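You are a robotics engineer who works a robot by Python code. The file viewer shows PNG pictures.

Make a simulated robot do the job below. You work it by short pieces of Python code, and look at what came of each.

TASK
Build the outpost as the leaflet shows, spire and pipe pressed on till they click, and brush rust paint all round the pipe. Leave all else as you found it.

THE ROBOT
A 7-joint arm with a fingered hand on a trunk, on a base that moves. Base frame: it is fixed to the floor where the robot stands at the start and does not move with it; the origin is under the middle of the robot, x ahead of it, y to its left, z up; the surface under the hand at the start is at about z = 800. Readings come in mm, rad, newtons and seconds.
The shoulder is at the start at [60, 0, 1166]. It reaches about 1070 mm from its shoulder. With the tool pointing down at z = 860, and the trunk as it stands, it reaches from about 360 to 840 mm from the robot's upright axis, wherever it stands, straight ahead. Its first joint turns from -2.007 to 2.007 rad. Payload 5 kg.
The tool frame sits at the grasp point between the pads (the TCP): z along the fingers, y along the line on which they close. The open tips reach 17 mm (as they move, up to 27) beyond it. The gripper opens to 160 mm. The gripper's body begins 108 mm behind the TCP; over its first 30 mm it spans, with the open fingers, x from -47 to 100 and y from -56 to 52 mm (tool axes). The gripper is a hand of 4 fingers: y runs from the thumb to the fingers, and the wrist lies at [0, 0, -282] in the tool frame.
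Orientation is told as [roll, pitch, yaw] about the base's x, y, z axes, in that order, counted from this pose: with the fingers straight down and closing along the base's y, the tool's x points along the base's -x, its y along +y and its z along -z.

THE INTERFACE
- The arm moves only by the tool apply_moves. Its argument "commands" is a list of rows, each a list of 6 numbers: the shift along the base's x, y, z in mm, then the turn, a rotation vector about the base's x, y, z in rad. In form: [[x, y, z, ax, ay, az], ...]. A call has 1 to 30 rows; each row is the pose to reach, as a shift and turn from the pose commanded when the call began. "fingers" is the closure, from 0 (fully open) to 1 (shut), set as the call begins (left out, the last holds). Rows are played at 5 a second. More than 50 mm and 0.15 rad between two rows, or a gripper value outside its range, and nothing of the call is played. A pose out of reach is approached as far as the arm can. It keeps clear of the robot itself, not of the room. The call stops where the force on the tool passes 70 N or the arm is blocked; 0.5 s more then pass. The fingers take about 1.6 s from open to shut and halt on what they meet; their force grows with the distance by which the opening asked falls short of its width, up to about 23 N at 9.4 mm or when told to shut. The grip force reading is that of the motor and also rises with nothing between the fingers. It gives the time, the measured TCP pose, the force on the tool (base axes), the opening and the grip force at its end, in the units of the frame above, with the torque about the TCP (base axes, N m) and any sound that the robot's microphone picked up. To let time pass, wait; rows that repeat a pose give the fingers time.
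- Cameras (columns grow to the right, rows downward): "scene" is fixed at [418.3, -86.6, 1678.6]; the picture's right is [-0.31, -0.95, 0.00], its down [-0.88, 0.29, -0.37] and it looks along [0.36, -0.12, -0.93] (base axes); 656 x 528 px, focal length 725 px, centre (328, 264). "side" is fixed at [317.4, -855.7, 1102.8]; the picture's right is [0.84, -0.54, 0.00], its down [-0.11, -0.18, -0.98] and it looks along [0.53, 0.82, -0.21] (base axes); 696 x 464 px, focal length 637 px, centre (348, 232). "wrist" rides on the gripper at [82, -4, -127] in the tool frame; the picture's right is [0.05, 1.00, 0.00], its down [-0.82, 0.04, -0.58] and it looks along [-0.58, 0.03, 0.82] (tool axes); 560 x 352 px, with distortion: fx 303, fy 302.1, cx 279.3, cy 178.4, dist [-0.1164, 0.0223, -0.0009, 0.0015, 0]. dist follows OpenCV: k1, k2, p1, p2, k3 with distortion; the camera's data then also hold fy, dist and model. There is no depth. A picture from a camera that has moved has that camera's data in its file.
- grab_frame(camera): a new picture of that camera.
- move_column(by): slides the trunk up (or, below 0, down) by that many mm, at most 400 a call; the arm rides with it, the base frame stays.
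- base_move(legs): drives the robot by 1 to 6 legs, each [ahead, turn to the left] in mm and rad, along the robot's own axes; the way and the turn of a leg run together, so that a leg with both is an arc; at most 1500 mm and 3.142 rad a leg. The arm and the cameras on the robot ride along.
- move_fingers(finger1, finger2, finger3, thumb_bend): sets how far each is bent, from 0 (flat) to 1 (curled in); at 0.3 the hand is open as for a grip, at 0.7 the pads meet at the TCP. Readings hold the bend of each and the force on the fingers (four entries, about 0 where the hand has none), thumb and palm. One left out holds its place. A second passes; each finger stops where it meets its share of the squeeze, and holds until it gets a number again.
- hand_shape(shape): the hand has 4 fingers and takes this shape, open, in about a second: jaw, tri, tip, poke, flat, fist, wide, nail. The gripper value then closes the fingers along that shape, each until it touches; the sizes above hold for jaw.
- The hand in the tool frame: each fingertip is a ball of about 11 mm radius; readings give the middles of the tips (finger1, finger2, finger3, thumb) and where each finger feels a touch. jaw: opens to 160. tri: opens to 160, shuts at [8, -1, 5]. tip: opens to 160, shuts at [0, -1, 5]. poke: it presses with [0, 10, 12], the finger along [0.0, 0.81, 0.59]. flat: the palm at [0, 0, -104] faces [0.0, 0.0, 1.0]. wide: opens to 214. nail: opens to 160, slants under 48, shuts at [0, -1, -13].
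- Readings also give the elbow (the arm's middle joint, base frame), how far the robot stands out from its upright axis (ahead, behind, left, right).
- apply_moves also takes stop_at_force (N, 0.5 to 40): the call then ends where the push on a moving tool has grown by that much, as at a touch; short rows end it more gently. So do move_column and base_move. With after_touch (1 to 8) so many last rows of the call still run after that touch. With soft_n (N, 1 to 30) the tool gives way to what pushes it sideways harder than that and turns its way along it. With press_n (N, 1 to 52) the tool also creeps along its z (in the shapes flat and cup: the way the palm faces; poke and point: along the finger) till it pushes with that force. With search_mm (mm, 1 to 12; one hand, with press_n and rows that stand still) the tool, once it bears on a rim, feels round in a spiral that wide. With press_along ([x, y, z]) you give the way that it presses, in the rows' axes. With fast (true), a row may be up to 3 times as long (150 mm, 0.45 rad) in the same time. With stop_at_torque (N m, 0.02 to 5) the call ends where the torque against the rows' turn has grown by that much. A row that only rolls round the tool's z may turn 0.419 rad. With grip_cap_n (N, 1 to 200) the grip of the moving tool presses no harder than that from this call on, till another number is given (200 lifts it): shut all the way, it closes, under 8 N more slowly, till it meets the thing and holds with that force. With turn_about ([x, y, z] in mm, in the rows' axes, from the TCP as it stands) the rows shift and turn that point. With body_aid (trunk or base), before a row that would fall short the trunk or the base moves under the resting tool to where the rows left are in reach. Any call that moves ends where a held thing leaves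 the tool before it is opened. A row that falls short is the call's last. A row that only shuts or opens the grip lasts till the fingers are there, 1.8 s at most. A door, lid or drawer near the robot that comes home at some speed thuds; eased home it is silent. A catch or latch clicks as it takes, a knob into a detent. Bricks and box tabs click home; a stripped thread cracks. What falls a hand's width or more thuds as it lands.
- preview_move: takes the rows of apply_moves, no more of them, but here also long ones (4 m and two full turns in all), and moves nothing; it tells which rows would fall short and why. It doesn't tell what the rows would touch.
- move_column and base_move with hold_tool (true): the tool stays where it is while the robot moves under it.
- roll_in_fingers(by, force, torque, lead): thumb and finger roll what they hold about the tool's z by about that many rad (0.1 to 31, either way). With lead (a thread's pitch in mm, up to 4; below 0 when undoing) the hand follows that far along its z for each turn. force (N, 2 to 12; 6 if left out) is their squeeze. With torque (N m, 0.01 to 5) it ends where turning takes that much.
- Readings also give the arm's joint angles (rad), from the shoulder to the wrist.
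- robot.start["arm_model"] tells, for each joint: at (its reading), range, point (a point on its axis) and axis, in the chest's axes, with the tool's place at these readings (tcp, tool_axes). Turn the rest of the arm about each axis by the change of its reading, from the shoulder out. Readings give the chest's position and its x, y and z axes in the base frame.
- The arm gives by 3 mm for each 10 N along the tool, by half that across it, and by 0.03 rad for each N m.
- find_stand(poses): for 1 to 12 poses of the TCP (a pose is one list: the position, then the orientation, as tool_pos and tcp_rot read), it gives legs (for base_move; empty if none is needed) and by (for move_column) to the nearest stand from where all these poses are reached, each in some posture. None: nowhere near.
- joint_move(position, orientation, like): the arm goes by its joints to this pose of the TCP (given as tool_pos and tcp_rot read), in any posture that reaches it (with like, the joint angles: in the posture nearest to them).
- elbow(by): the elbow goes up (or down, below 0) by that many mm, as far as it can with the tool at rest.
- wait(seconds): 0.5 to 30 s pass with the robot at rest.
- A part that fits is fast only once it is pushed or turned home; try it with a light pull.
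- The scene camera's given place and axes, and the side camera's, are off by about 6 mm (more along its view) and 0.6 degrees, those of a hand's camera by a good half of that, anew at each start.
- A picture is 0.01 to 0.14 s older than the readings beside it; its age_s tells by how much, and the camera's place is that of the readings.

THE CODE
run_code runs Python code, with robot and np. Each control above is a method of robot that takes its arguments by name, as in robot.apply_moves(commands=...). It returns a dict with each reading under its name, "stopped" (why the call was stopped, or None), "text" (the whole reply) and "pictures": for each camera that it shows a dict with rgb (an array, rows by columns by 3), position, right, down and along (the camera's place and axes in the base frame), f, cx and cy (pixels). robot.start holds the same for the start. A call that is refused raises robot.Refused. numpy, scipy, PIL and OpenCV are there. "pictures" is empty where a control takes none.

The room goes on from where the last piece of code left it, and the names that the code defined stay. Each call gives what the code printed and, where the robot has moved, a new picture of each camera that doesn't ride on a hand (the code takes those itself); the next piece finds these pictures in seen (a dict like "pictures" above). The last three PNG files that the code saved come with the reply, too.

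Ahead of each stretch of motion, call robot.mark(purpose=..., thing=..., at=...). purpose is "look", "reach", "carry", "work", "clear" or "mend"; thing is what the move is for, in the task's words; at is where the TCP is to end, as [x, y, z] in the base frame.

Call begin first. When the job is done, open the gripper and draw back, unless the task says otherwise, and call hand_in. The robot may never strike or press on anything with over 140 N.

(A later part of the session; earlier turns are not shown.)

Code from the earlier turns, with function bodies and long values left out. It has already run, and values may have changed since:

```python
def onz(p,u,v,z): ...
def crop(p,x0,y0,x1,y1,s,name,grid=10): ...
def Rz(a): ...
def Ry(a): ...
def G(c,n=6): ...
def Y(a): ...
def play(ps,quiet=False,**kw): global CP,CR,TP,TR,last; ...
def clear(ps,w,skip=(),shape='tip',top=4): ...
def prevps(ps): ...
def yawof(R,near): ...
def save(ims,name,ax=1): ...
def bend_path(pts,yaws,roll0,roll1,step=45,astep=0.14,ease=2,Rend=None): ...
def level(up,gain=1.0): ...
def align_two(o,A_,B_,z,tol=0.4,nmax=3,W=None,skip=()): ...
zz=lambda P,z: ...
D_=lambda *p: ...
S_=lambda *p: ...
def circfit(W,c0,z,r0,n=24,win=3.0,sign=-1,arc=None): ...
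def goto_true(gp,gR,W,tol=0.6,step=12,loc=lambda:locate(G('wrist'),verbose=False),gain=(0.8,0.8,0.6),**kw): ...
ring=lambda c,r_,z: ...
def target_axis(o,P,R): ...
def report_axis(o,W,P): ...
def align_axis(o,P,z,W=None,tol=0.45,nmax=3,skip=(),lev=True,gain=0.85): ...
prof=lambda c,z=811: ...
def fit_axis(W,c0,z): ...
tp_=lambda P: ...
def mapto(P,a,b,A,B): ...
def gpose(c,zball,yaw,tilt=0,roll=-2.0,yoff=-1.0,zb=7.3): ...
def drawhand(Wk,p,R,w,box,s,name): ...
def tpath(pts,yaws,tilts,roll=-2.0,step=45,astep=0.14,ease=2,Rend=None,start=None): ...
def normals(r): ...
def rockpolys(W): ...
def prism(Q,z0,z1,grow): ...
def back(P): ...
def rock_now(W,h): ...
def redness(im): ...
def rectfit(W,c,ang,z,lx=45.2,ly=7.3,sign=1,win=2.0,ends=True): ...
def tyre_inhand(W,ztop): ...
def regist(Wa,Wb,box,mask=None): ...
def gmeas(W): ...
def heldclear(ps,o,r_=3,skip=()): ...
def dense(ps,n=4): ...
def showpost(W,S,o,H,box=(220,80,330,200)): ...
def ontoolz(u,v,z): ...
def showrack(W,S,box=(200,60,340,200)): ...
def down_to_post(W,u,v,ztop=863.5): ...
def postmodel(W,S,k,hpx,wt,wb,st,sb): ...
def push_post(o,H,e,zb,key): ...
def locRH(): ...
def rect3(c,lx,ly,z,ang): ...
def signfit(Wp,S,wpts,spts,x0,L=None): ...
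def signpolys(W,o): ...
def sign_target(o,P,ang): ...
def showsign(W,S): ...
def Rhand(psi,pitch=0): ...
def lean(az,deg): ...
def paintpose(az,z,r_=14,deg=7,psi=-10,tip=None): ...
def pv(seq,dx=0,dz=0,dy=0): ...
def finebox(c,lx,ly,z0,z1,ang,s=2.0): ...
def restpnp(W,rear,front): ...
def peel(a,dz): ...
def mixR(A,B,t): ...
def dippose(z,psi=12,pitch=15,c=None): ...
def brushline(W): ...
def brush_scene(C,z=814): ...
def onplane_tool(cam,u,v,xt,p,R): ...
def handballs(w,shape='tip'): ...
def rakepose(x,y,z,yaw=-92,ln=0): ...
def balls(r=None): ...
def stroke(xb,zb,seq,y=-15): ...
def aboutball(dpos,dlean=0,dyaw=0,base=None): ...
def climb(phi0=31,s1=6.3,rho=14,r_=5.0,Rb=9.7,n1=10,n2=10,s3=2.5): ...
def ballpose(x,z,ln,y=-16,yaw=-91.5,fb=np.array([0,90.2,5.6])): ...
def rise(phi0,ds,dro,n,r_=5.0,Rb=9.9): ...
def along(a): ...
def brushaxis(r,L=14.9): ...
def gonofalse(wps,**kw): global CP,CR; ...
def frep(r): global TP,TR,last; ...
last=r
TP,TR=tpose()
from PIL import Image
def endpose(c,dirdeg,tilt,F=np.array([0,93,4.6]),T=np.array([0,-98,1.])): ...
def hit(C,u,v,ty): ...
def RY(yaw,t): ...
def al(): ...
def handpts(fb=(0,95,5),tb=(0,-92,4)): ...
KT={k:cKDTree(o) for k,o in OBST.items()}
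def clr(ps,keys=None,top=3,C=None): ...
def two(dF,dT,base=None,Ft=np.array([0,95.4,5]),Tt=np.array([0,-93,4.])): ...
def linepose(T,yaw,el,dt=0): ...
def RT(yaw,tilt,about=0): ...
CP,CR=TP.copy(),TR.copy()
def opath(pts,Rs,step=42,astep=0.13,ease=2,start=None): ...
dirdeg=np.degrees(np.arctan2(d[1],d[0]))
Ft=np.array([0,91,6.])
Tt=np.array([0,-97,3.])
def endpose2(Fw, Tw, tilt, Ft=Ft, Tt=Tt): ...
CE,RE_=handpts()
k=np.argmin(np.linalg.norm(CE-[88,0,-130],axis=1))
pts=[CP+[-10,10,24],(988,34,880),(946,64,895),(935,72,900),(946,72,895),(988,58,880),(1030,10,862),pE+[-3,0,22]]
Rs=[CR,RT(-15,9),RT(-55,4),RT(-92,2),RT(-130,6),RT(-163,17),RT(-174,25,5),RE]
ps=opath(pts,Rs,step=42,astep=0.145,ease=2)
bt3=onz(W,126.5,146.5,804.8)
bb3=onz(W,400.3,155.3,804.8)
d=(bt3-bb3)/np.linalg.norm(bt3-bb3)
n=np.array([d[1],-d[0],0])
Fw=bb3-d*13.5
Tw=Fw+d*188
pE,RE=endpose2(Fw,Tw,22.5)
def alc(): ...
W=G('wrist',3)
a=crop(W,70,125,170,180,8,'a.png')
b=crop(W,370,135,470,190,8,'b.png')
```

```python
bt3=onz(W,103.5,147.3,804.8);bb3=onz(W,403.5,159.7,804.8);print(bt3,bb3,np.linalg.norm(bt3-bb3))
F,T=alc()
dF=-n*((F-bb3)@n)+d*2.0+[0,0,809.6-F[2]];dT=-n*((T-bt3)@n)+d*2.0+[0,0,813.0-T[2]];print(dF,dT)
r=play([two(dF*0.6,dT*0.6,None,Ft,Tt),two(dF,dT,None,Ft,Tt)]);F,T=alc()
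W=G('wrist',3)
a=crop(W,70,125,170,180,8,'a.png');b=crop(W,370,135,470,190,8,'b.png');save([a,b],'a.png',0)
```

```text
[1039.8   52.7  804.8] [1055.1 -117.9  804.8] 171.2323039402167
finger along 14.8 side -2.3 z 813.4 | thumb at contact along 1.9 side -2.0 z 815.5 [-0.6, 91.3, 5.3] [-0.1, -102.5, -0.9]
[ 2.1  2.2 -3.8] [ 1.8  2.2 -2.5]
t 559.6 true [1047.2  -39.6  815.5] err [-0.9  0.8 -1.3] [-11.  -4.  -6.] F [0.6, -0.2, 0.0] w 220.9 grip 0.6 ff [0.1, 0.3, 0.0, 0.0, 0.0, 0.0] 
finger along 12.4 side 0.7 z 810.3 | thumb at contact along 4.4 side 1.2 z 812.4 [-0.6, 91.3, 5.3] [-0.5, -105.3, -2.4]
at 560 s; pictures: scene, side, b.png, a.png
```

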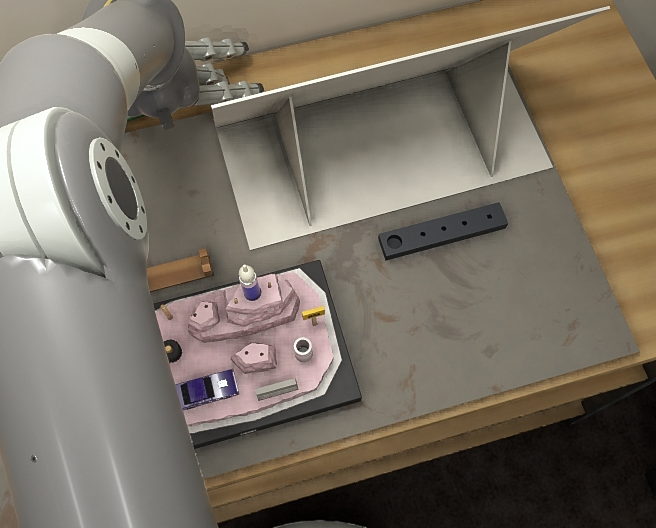

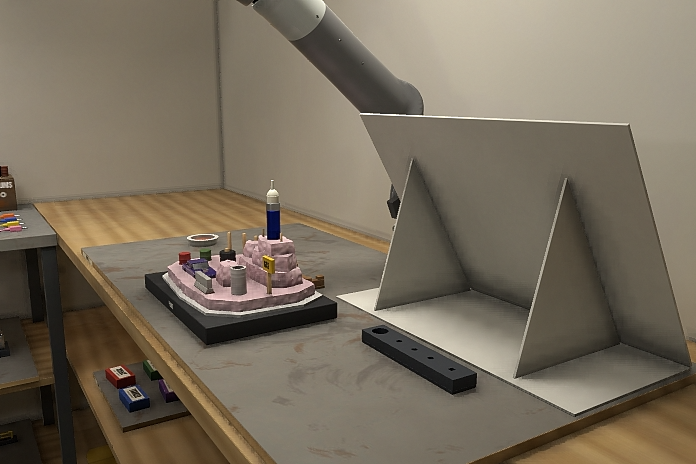

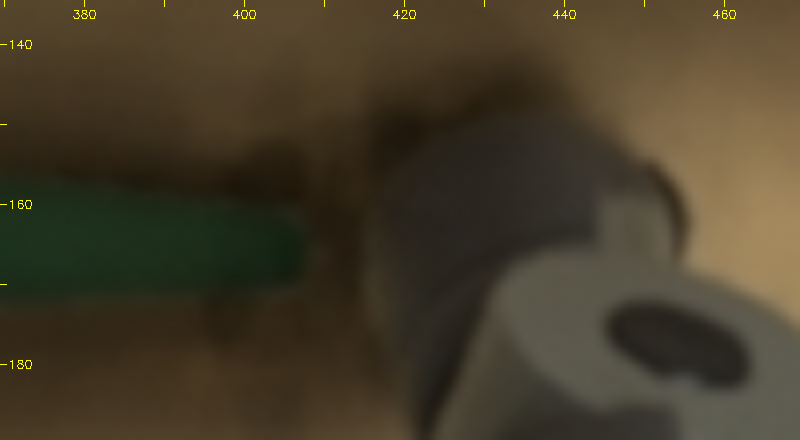

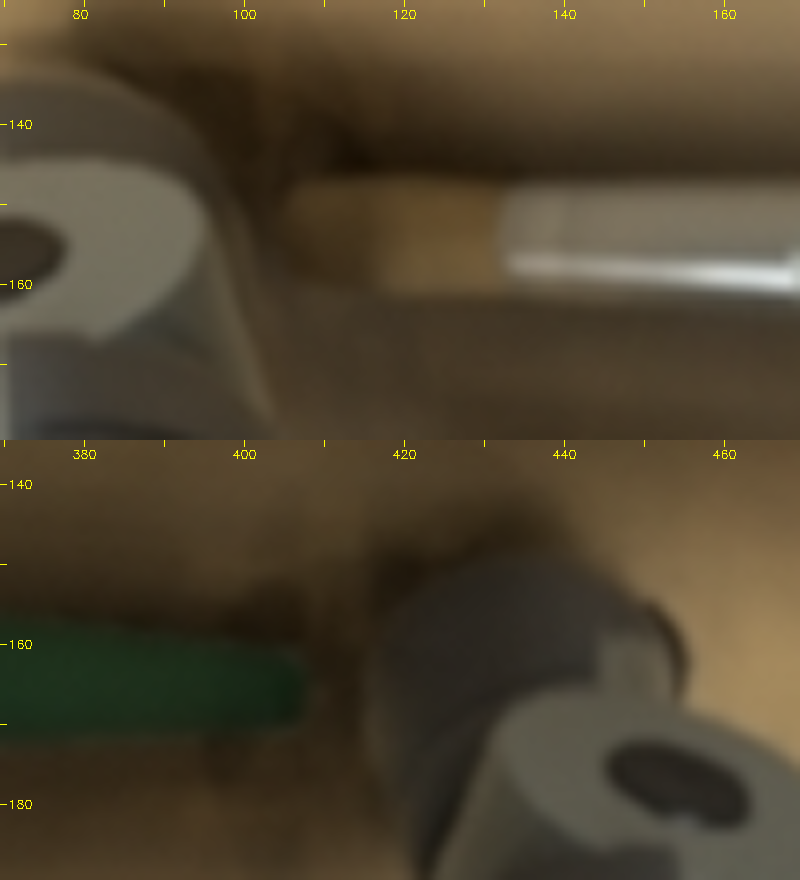

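```python
r=robot.move_fingers(thumb_bend=0.312);frep(r);print(r['fingertips'][3])
r=robot.wait(seconds=0.5);frep(r);print(r['fingertips'][3]);F,T=alc()
W=G('wrist',3);W0=W
a=crop(W,70,125,170,180,8,'a.png');b=crop(W,370,135,470,190,8,'b.png');save([a,b],'a.png',0)
```

```text
560.8 [0.2, 5.0, 0.0, 0.0, 7.3, 0.0] [-0.9, 0.7, 4.3] [[29.8, 129.3, -19.0], [-0.3, 96.0, 4.2], [-30.1, 129.3, -19.0]] ['bend: [0.0, 0.25, 0.0, 0.31]', 'touch: [-, [-1.9, 88.5, 6.1], -, [-3.2, -82.5, 10.0]]']
[[1077.1, -166.5, 845.6], [1055.6, -134.9, 812.5], [1022.0, -171.1, 822.4]]
n [-0.2  0.9 -0.3] len 7.9 az 100 el -17
n [-0.1 -0.8 -0.6] len 9.4 az -95 el -37
brush axis by touch [[1053.1, -120.9, 808.0]]
[0.1, -89.9, 5.3]
561.3 [0.0, 5.2, 0.0, 0.0, 7.1, 0.0] [-0.2, 0.7, 2.1] [[29.8, 129.3, -19.0], [-0.6, 97.5, 2.7], [-30.1, 129.3, -19.0]] ['bend: [0.0, 0.25, 0.0, 0.31]', 'touch: [-, [-2.4, 90.4, 6.4], -, [-2.1, -80.4, 10.1]]']
[[1077.8, -166.7, 846.3], [1055.6, -136.4, 814.7], [1022.8, -171.1, 823.2]]
n [-0.1  0.9 -0.5] len 8.2 az 97 el -30
n [ 0.1 -0.9 -0.5] len 10.7 az -84 el -30
brush axis by touch [[1054.1, -123.5, 807.4]]
[-0.3, -89.7, 5.2]
finger along 12.0 side 0.8 z 812.0 | thumb at contact along 4.7 side 0.9 z 815.9 [-0.6, 97.5, 2.7] [-0.3, -89.7, 5.2]
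at 561 s; pictures: scene, side, b.png, a.png
```

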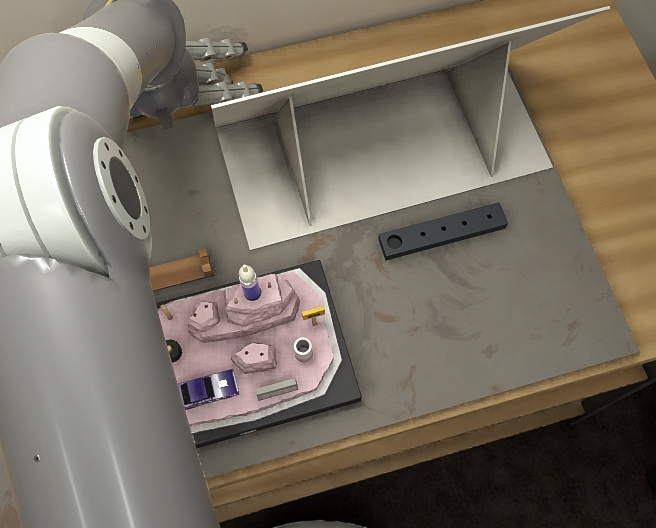

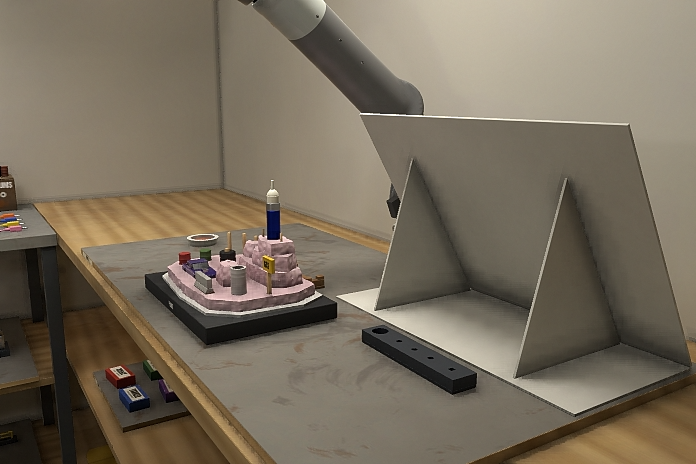

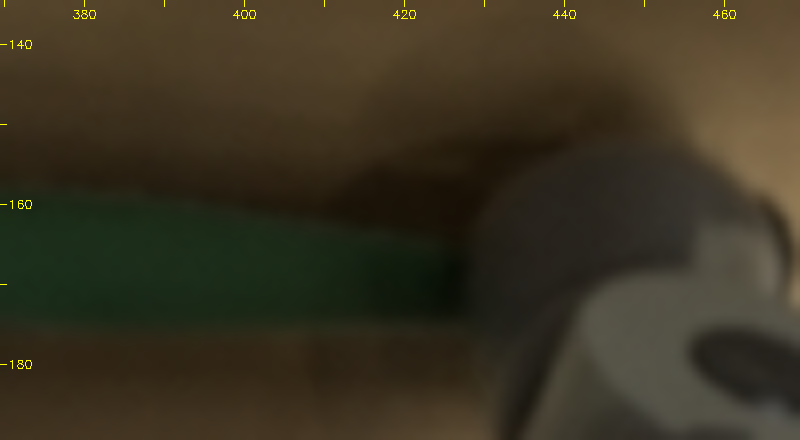

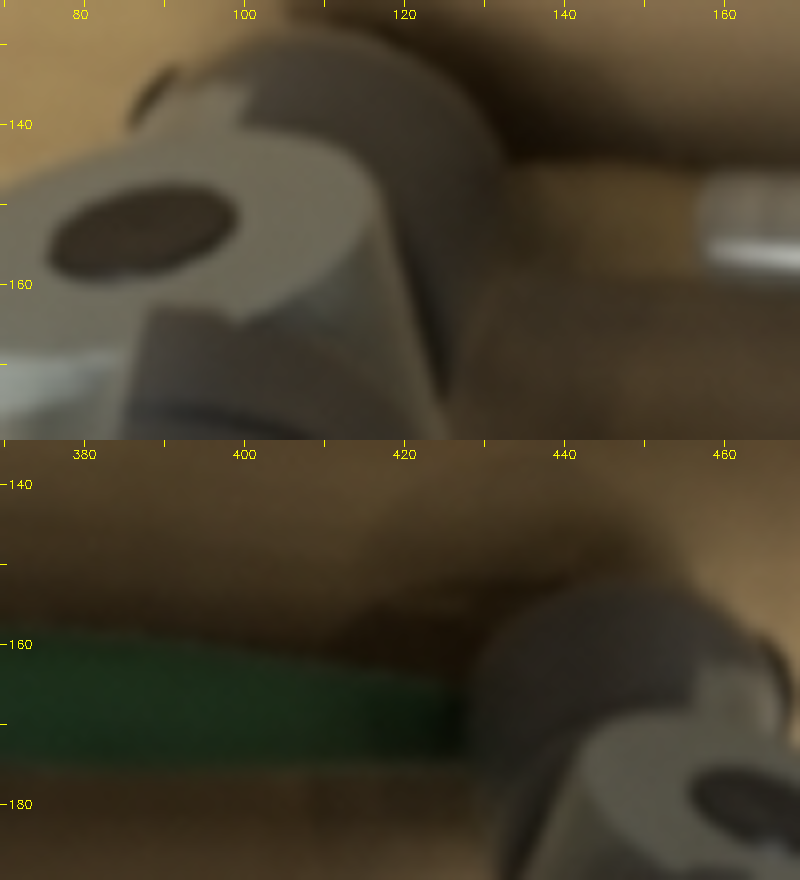

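```python
p0=CP.copy()
r=play([(p0+[0,0,2.5],CR),(p0+[0,0,6],CR)]);frep(r);print(r['fingertips'][3],balls()[[1,3]])
W=G('wrist',2)
a=crop(W,70,125,170,180,8,'a.png');b=crop(W,370,135,470,190,8,'b.png');save([a,b],'a.png',0)
Image.fromarray(W['rgb'].astype('u1')).resize((1120,704),Image.LANCZOS).save('w.png')
```

```text
t 562.3 true [1046.7  -40.7  819.8] err [-1.4 -0.4  0. ] [-7. -5. -5.] F [0.1, 0.2, 0.2] w 208.2 grip 0.1 ff [0.1, 0.0, 0.0, 0.0, 0.0, 0.0] STOP stopped in row 2: the held thing left the tool; the commanded pose is 
562.3 [0.1, 0.0, 0.0, 0.0, 0.0, 0.0] [0.1, 0.2, 0.2] [[29.8, 129.3, -19.0], [0.1, 88.8, 7.1], [-30.1, 129.3, -19.0]] ['bend: [0.0, 0.31, 0.0, 0.31]']
[[1077.4, -168.0, 848.8], [1056.9, -129.0, 813.3], [1022.4, -172.5, 825.6]]
brush axis by touch []
[-0.7, -90.6, 4.0] [[1056.9 -129.   813.3]
 [1040.2   49.6  816. ]]
at 562 s; pictures: scene, side, b.png, a.png, w.png
```

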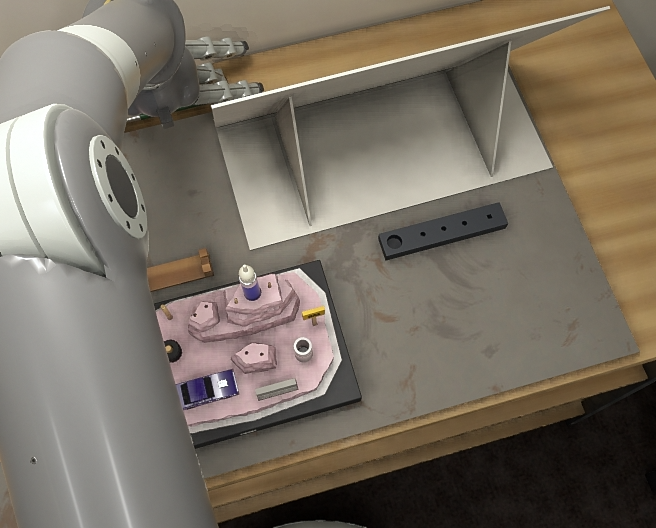

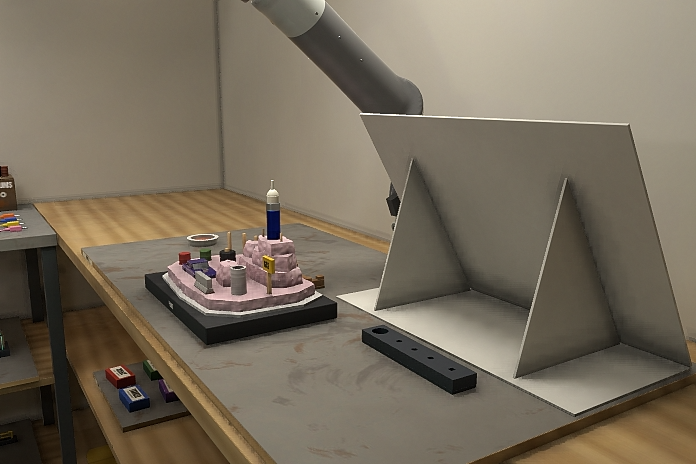

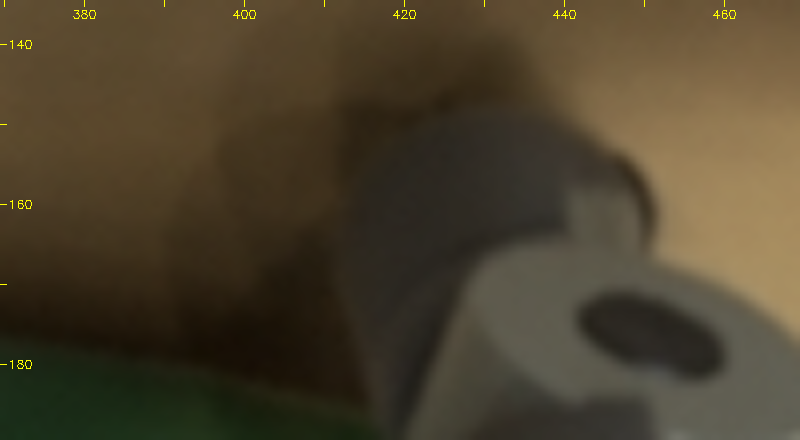

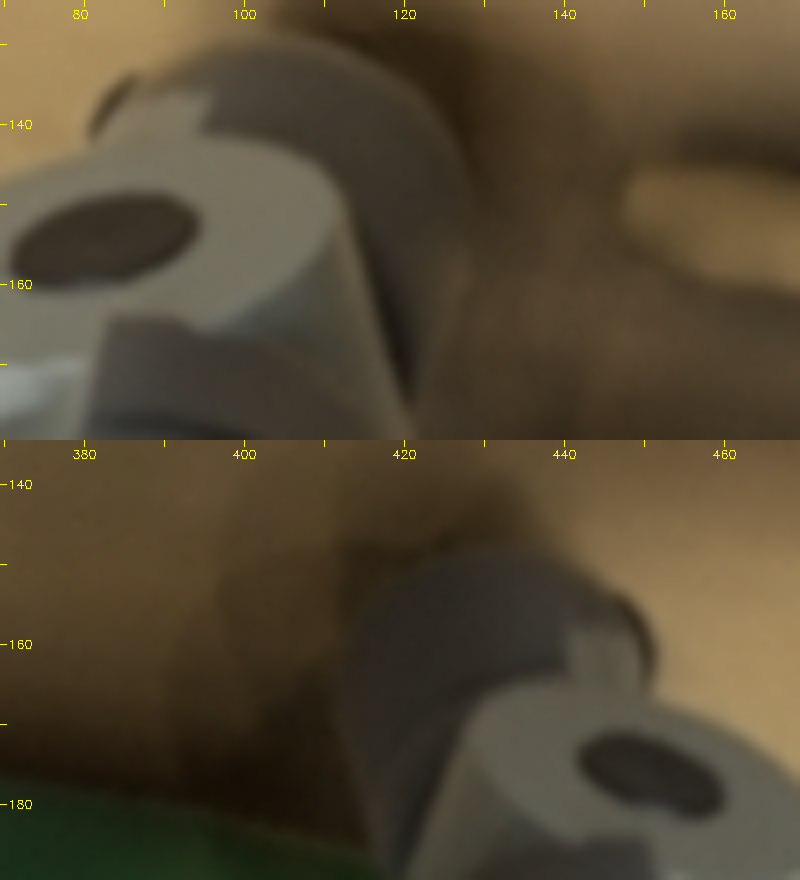

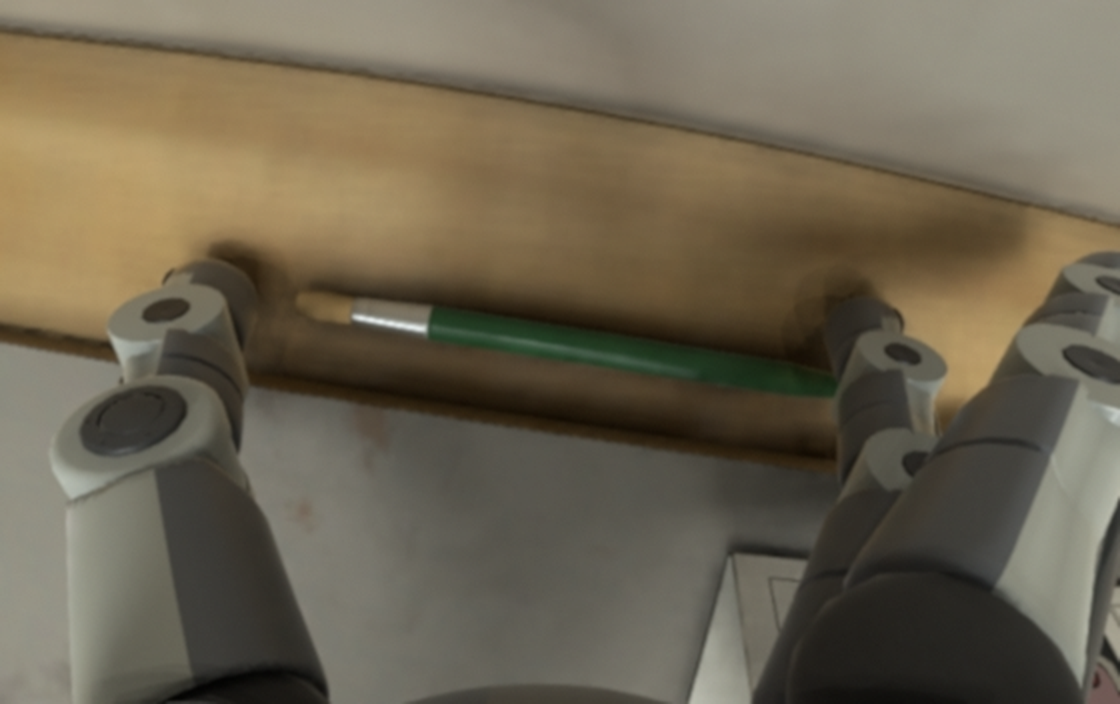

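```python
tp=onz(W,148,150.5,804.8);mid=onz(W,400,189.5,804.8);d=(tp-mid)/np.linalg.norm(tp-mid);bt3=tp;bb3=tp-d*170;n=np.array([d[1],-d[0],0]);print(bt3,bb3,np.degrees(np.arctan2(d[1],d[0])))
Ft=np.array([0,89.5,6.3]);Tt=np.array([0,-97,3.])
Fw=bb3-d*16;Fw[2]=809.8;Tw=Fw+d*188;Tw[2]=811
pE,RE=endpose2(Fw,Tw,17.5,Ft,Tt);print(pE,(pE+RE@[-30,129,-19]).round(1),(pE+RE@[100,0,-120]).round(1),(pE+RE@[0,-112,-9]).round(1));clr([(pE,RE)])
```

```text
[1043.2   28.7  804.8] [1039.1 -141.2  804.8] 88.61364325648665
[1039.5  -67.7  814.9] [1001.4 -195.5  825.3] [1098.8  -67.9  959.4] [1040.1   44.4  822.3]
clear [('wall', -4.5), ('stand', 5.4), ('rest', 154.1)]
at 562 s; pictures: none, as the robot has not moved
```

```python
d2=Rz(6.5)@d
Tw=Fw+d2*188;Tw[2]=816
pE,RE=endpose2(Fw,Tw,17.5,Ft,Tt);print(pE,(pE+RE@[-30,129,-19]).round(1),(pE+RE@[100,0,-120]).round(1),(pE+RE@[0,-112,-9]).round(1));clr([(pE,RE)])
CP,CR=TP.copy(),TR.copy()
ps=opath([CP+[0,0,10],CP+[-3,-6,17],pE+[1,2,17],pE+[1,0,9]],[CR,mixR(CR,RE,0.3),RE,RE],step=12,astep=0.05,ease=1);print(len(ps));clr(ps);prevps(ps)
```

```text
[1029.3  -68.3  817.2] [1006.  -199.9  824.3] [1088.6  -65.7  961.7] [1017.3   42.9  827.6]
clear [('wall', 6.0), ('stand', 9.3), ('rest', 147.0)]
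6
clear [('wall', 2.4), ('stand', 14.5), ('rest', 152.5)]
every row is in reach
at 562 s; pictures: scene, side
```

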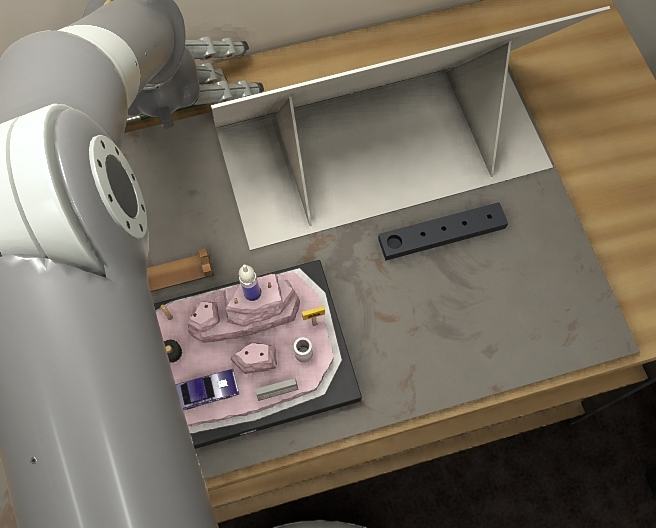

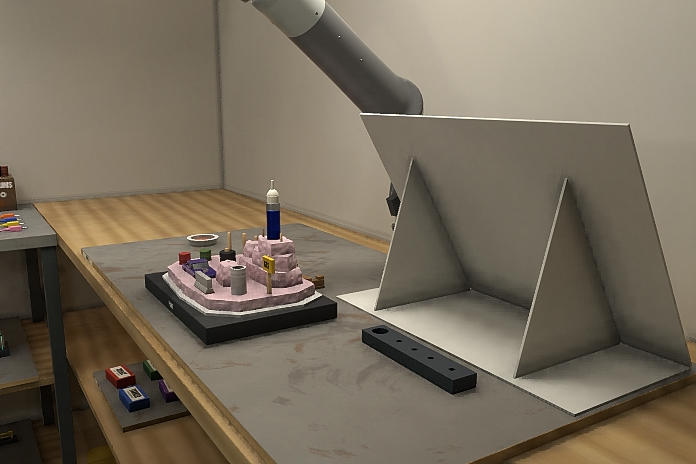

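```python
el=np.array(last['elbow']);w0=TP+TR@[0,0,-282];w1=pE+RE@[0,0,-282];print(el,w0,w1)
for e_,w_ in((el,w0),(el+(w1-w0)*[0.5,1,0.5],w1)):
    print('forearm axis to stand',KT['stand'].query(np.linspace(e_,w_,60))[0].min().round(1))
```

```text
[ 627.7   11.4 1317.7] [ 938.   -50.  1079.9] [ 945.2  -79.7 1086.2]
forearm axis to stand 94.1
forearm axis to stand 84.0
at 562 s; pictures: none, as the robot has not moved
```

```python
robot.mark(purpose='mend',thing='brush',at=[float(v) for v in pE])
r=robot.move_fingers(thumb_bend=0.0)
r=play(ps);print(r['fingertips'],balls())
W=G('wrist',3)
b=crop(W,370,135,470,190,8,'b.png')
Image.fromarray(W['rgb'].astype('u1')).resize((1120,704),Image.LANCZOS).save('w.png')
```

```text
t 564.9 true [1030.5  -67.6  827.1] err [0.2 0.7 0.9] [ 4. -3. -2.] F [0.7, 0.4, 0.4] w 223.2 grip 0.0 ff [0.1, 0.0, 0.1, 0.0, 0.0, 0.0] 
[[29.8, 129.3, -19.0], [0.1, 88.8, 7.1], [-30.1, 129.3, -19.0], [-0.6, -107.1, -5.6]] [[1063.7 -195.1  851.8]
 [1040.  -155.8  818.7]
 [1006.8 -199.4  833.6]
 [1019.5   38.8  834.4]]
at 565 s; pictures: scene, side, b.png, w.png
```

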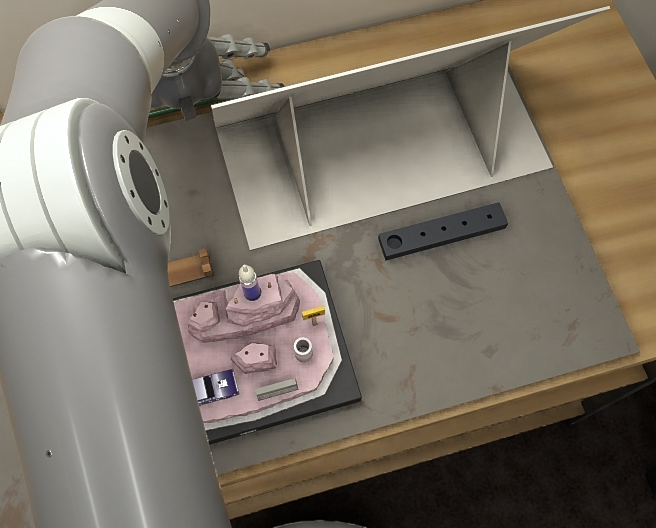

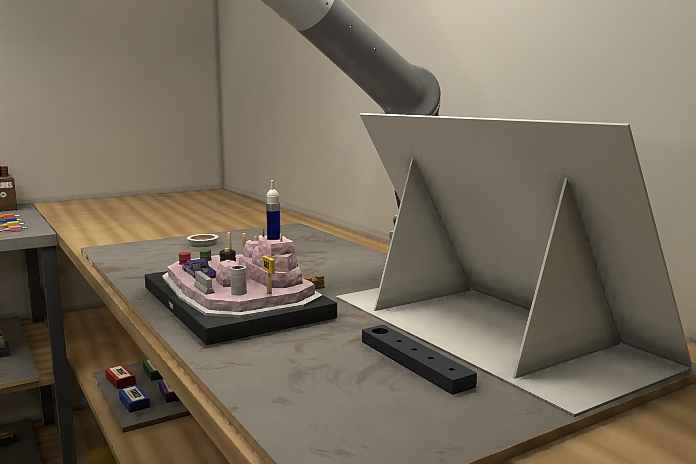

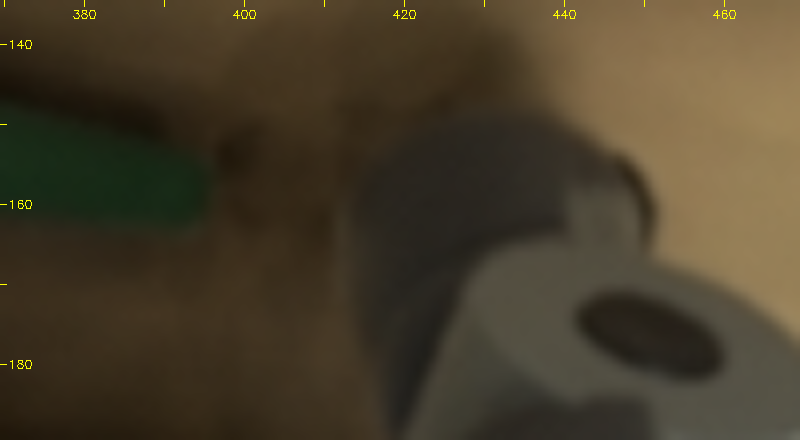

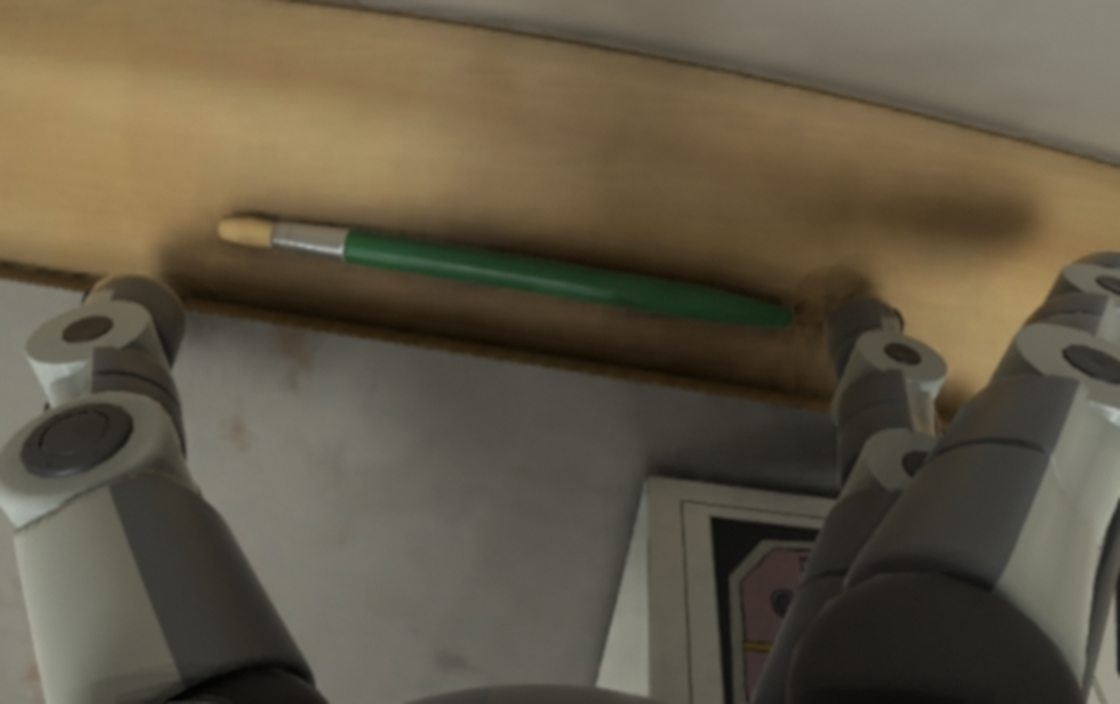

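```python
bt3=onz(W,109,114.7,804.8);bb3=onz(W,395.8,158.8,804.8);d=(bt3-bb3)/np.linalg.norm(bt3-bb3);n=np.array([d[1],-d[0],0]);print(bt3,bb3,np.linalg.norm(bt3-bb3))
F=balls()[1];print('along',(bb3-F)@d,'side',(F-bb3)@n)
dd=-n*((F-bb3)@n);p0=CP+dd+[0,0,809.6-F[2]]
ps=[(p0+[0,0,4],CR),(p0+d*1+[0,0,0.5],CR)]+[(p0+d*s,CR) for s in (4,10,18,28,39,50,59,64)]
r=play(ps);frep(r)
W=G('wrist',2)
Image.fromarray(W['rgb'].astype('u1')).resize((1120,704),Image.LANCZOS).save('w.png')
```

```text
[1041.9   29.8  804.8] [1038.6 -141.   804.8] 170.80376802927833
along 14.749347631052819 side 1.7473908115555474
t 567.4 true [1030.3   -3.5  817.8] err [0.5 0.8 0.6] [ 0. -3. -5.] F [-0.2, -0.8, 2.1] w 230.2 grip 1.0 ff [0.0, 1.8, 0.0, 0.0, 0.0, 0.0] 
   >> touch: [-, [-5.1, 94.7, 15.3], -, -]
567.4 [0.0, 1.8, 0.0, 0.0, 0.0, 0.0] [-0.2, -0.8, 2.1] [[29.8, 129.3, -19.0], [-0.3, 90.1, 7.4], [-30.1, 129.3, -19.0]] ['bend: [0.0, 0.3, 0.0, 0.29]', 'touch: [-, [-5.1, 94.7, 15.3], -, -]']
[[1063.1, -131.0, 842.9], [1039.4, -93.0, 809.2], [1006.2, -135.2, 824.7]]
n [-0.2 -0.5 -0.9] len 10.3 az -112 el -61
brush axis by touch [[1036.8, -99.7, 796.1]]
at 567 s; pictures: scene, side, w.png
```

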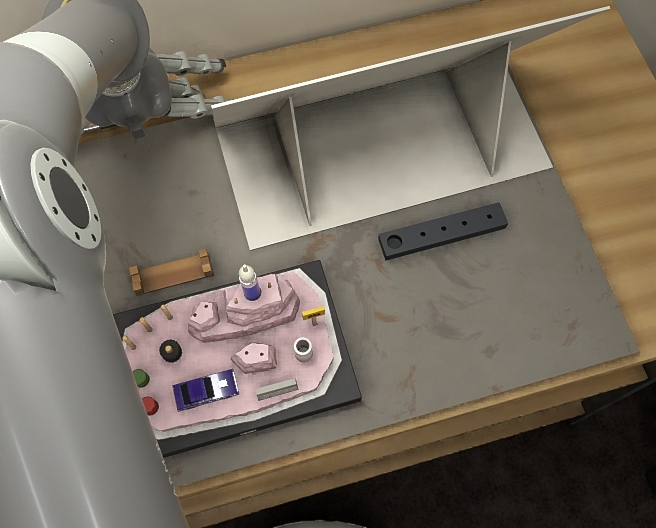

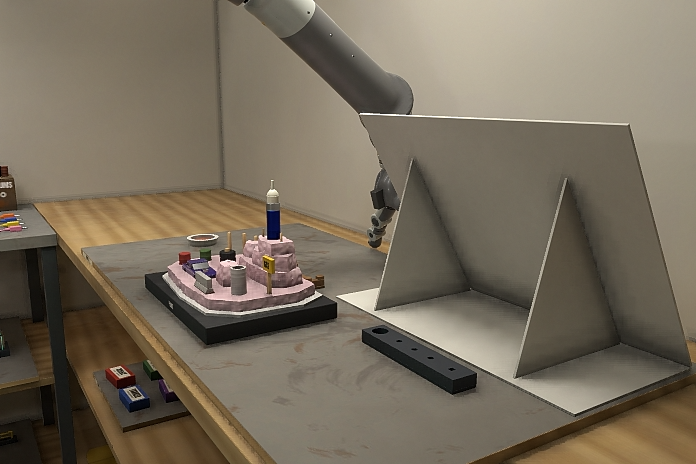

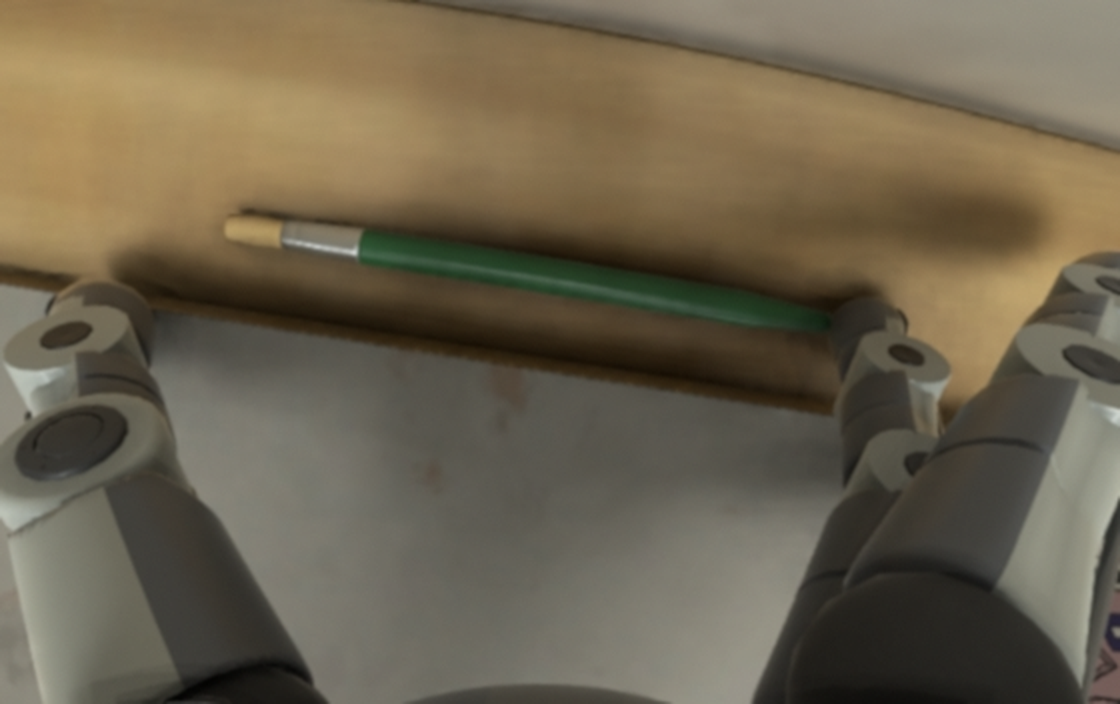

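```python
robot.mark(purpose='mend',thing='brush',at=[1035,112,818])
p0=CP.copy()
ps=[(p0+d*s+n*(s/115*3.0)+[0,0,0.4],CR) for s in (4,12,24,38,53,68,83,97,108,115)];clr(ps)
r=play(ps);frep(r)
W=G('wrist',2)
Image.fromarray(W['rgb'].astype('u1')).resize((1120,704),Image.LANCZOS).save('w.png')
```

```text
clear [('wall', 3.9), ('stand', 8.9), ('rest', 145.9)]
t 569.9 true [1034.   110.8  818.6] err [-1.   0.2  1. ] [-1. -3. -2.] F [-0.2, 0.1, 0.8] w 227.5 grip 0.4 ff [0.1, 0.6, 0.0, 0.1, 0.0, 0.1] 
   >> touch: [-, [-2.5, 89.1, 16.7], -, -]
569.9 [0.1, 0.6, 0.0, 0.1, 0.0, 0.1] [-0.2, 0.1, 0.8] [[29.8, 129.3, -19.0], [-0.3, 90.1, 7.4], [-30.1, 129.3, -19.0]] ['bend: [0.0, 0.3, 0.0, 0.29]', 'touch: [-, [-2.5, 89.1, 16.7], -, -]']
[[1067.1, -16.7, 843.8], [1043.3, 21.2, 810.1], [1010.2, -21.0, 825.6]]
n [ 0.1  0.1 -1. ] len 9.6 az 62 el -82
brush axis by touch [[1044.2, 23.1, 795.3]]
at 570 s; pictures: scene, side, w.png
```

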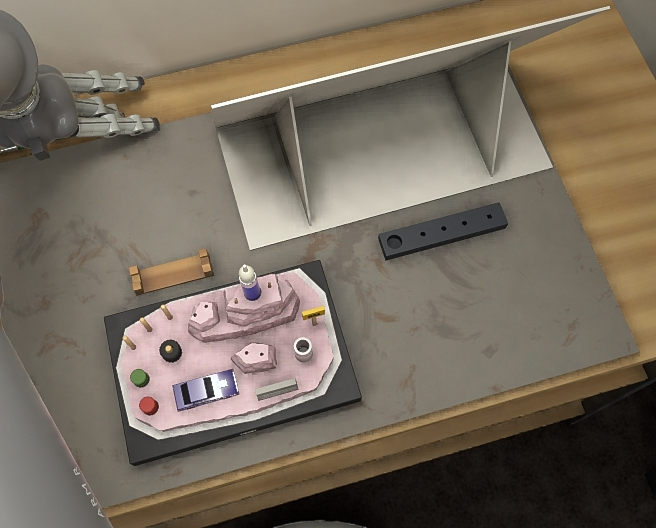

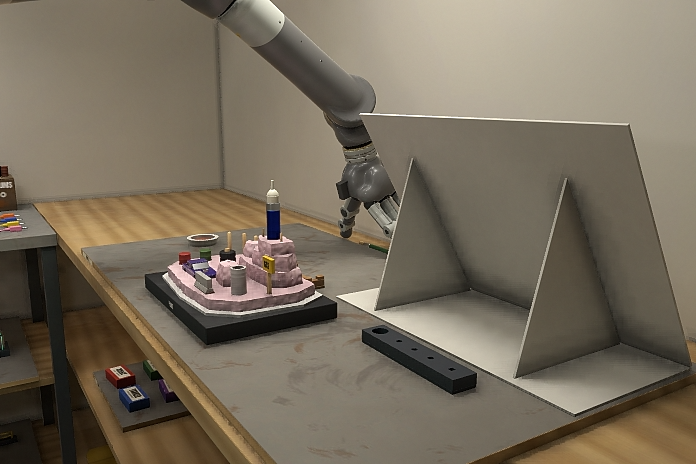

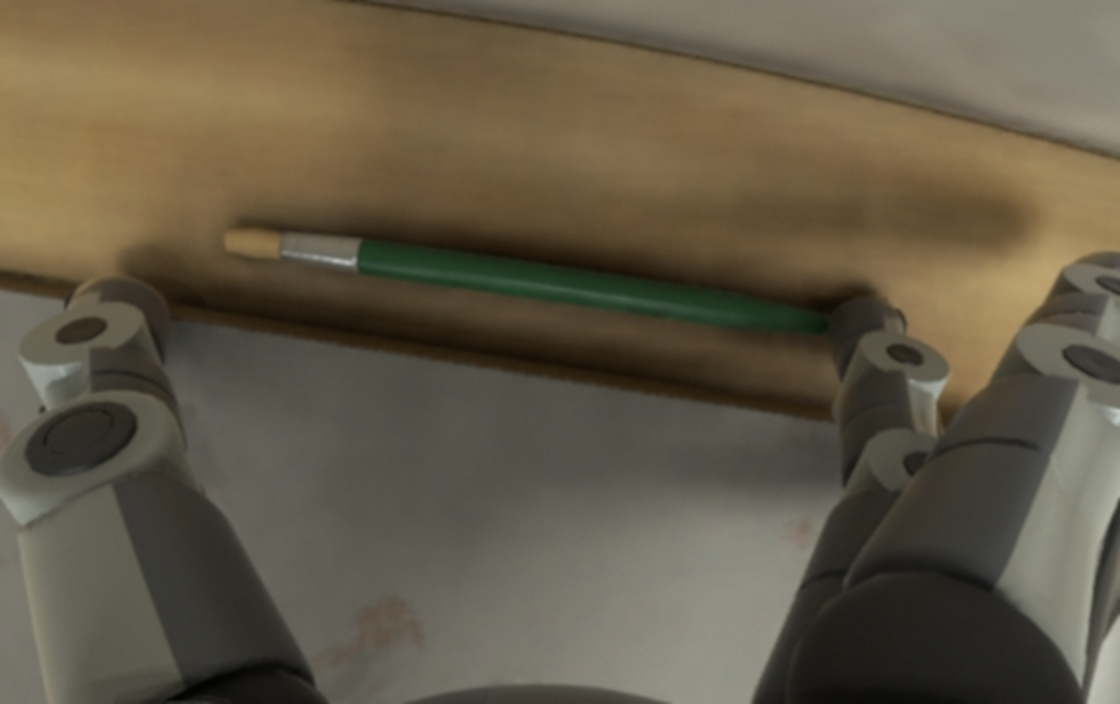

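```python
bt3=onz(W,111.5,120,804.8);mid=onz(W,405,160,804.8);d=(bt3-mid)/np.linalg.norm(bt3-mid);bb3=bt3-d*170.5;n=np.array([d[1],-d[0],0]);dirdeg=np.degrees(np.arctan2(d[1],d[0]));print(bt3,bb3,dirdeg)
F3=np.array([-30,71,6.])
RK=Rz(dirdeg-90)@Ry(2)@Y(-90);pK=np.array([*(bb3+d*5)[:2],812.3])-RK@F3;print(pK,(pK+RK@[0,-112,-9]).round(1),(pK+RK@[30,91,6]).round(1))
robot.mark(purpose='mend',thing='brush',at=[float(v) for v in pK])
r=gonofalse([(CP+[0,-3,3],CR),(CP+[-4,-5,22],CR)],step=12)
r=robot.move_fingers(finger1=0.3,finger2=0.28,finger3=0.40)
ps=opath([(1000,100,855),(962,85,858),(952,72,852),pK+[-4,0,22]],[RT(-165,14),RT(-135,7),RT(-105,0),RK],step=35,astep=0.14,ease=2);print(len(ps));clr(ps[:8]);clear(ps,190,shape='rake',top=3)
if prevps(ps+[(pK,RK)]):
    r=play(ps);print(r['fingertips'],balls())
    W=G('wrist',3)
    Image.fromarray(W['rgb'].astype('u1')).resize((1120,704),Image.LANCZOS).save('w.png')
```

```text
[1044.1  201.6  804.8] [1043.7   31.1  804.8] 89.85589883553529
[973.   66.3 820.8] [861.4  66.6 833.7] [1063.8   96.   811.6]
t 571.1 true [1029.3  106.   839.6] err [-1.7  0.4  0.1] [ 3. -2. -2.] F [-0.1, 0.1, -0.2] w 230.1 grip 0.1 ff [0.1, 0.0, 0.0, 0.1, 0.0, 0.0] 
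13
clear [('wall', 7.7), ('stand', 75.1), ('rest', 92.6)]
clearance [('wall', 10.7), ('rest', 39.9), ('board', 75.3)]
every row is in reach
t 575.5 true [967.5  64.2 844.5] err [-1.5 -2.1  1.7] [-3.  2. -3.] F [0.2, 0.2, -0.4] w 191.8 grip 0.0 ff [0.0, 0.0, 0.0, 0.0, 0.0, 0.0] 
[[29.8, 91.3, 7.1], [-0.6, 92.5, 4.8], [-29.7, 85.6, 6.7], [-0.1, -112.9, -8.9]] [[1058.6   93.4  833.9]
 [1059.7   63.   836.3]
 [1052.6   34.   834.7]
 [ 855.    64.8  857.6]]
at 576 s; pictures: scene, side, w.png
```

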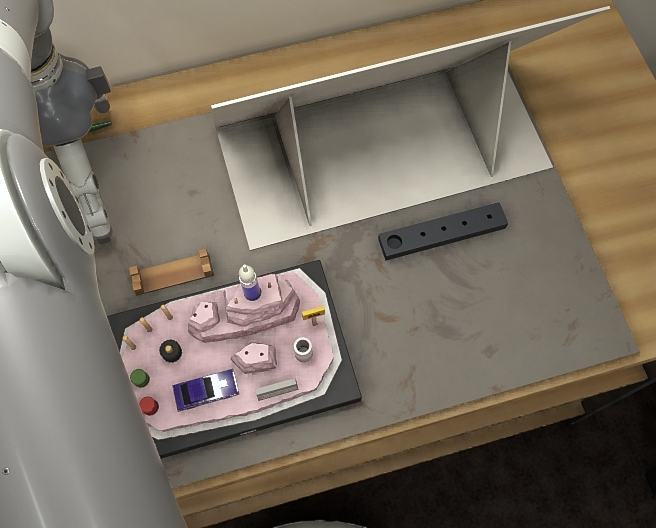

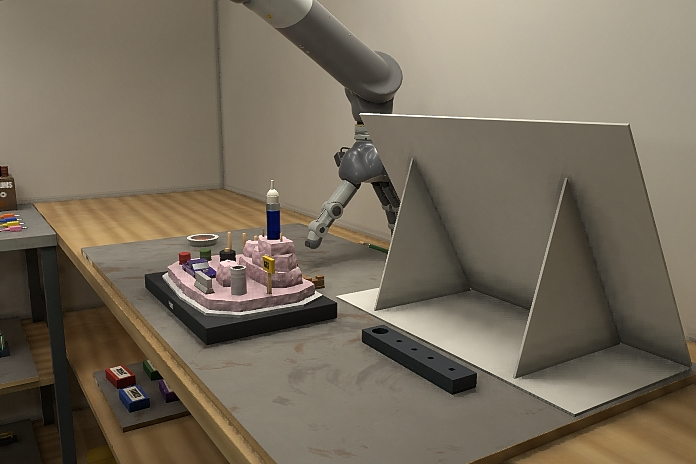

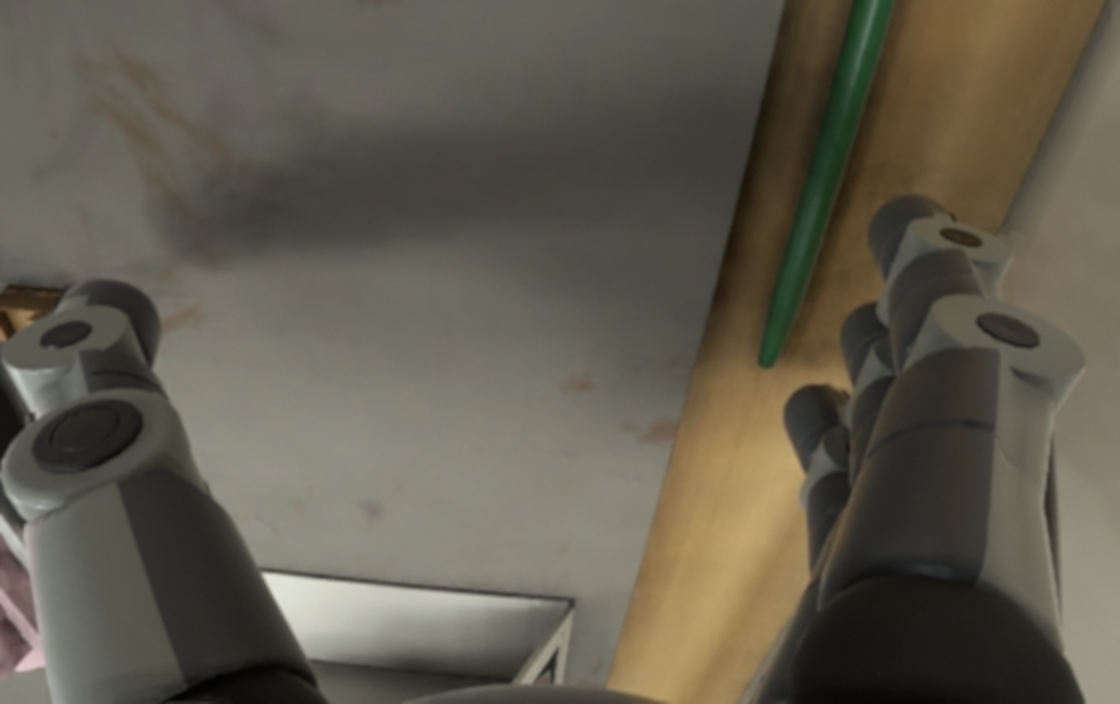

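```python
print([l for l in last['text'].split('\n') if l.startswith('bend')])
r=robot.wait(seconds=0.5);frep(r)
W=G('wrist',3)
b=crop(W,350,140,450,230,8,'b.png')
```

```text
['bend: [0.29, 0.28, 0.33, 0.0]']
576.0 [0.0, 0.0, 0.1, 0.0, 0.0, 0.0] [0.9, 0.1, 0.7] [[29.8, 91.3, 7.1], [-0.6, 92.5, 4.8], [-29.7, 79.4, 6.2]] ['bend: [0.29, 0.28, 0.35, 0.0]']
[[1058.7, 93.7, 833.8], [1059.9, 63.3, 836.1], [1046.6, 34.3, 835.3]]
brush axis by touch []
at 576 s; pictures: scene, side, b.png
```

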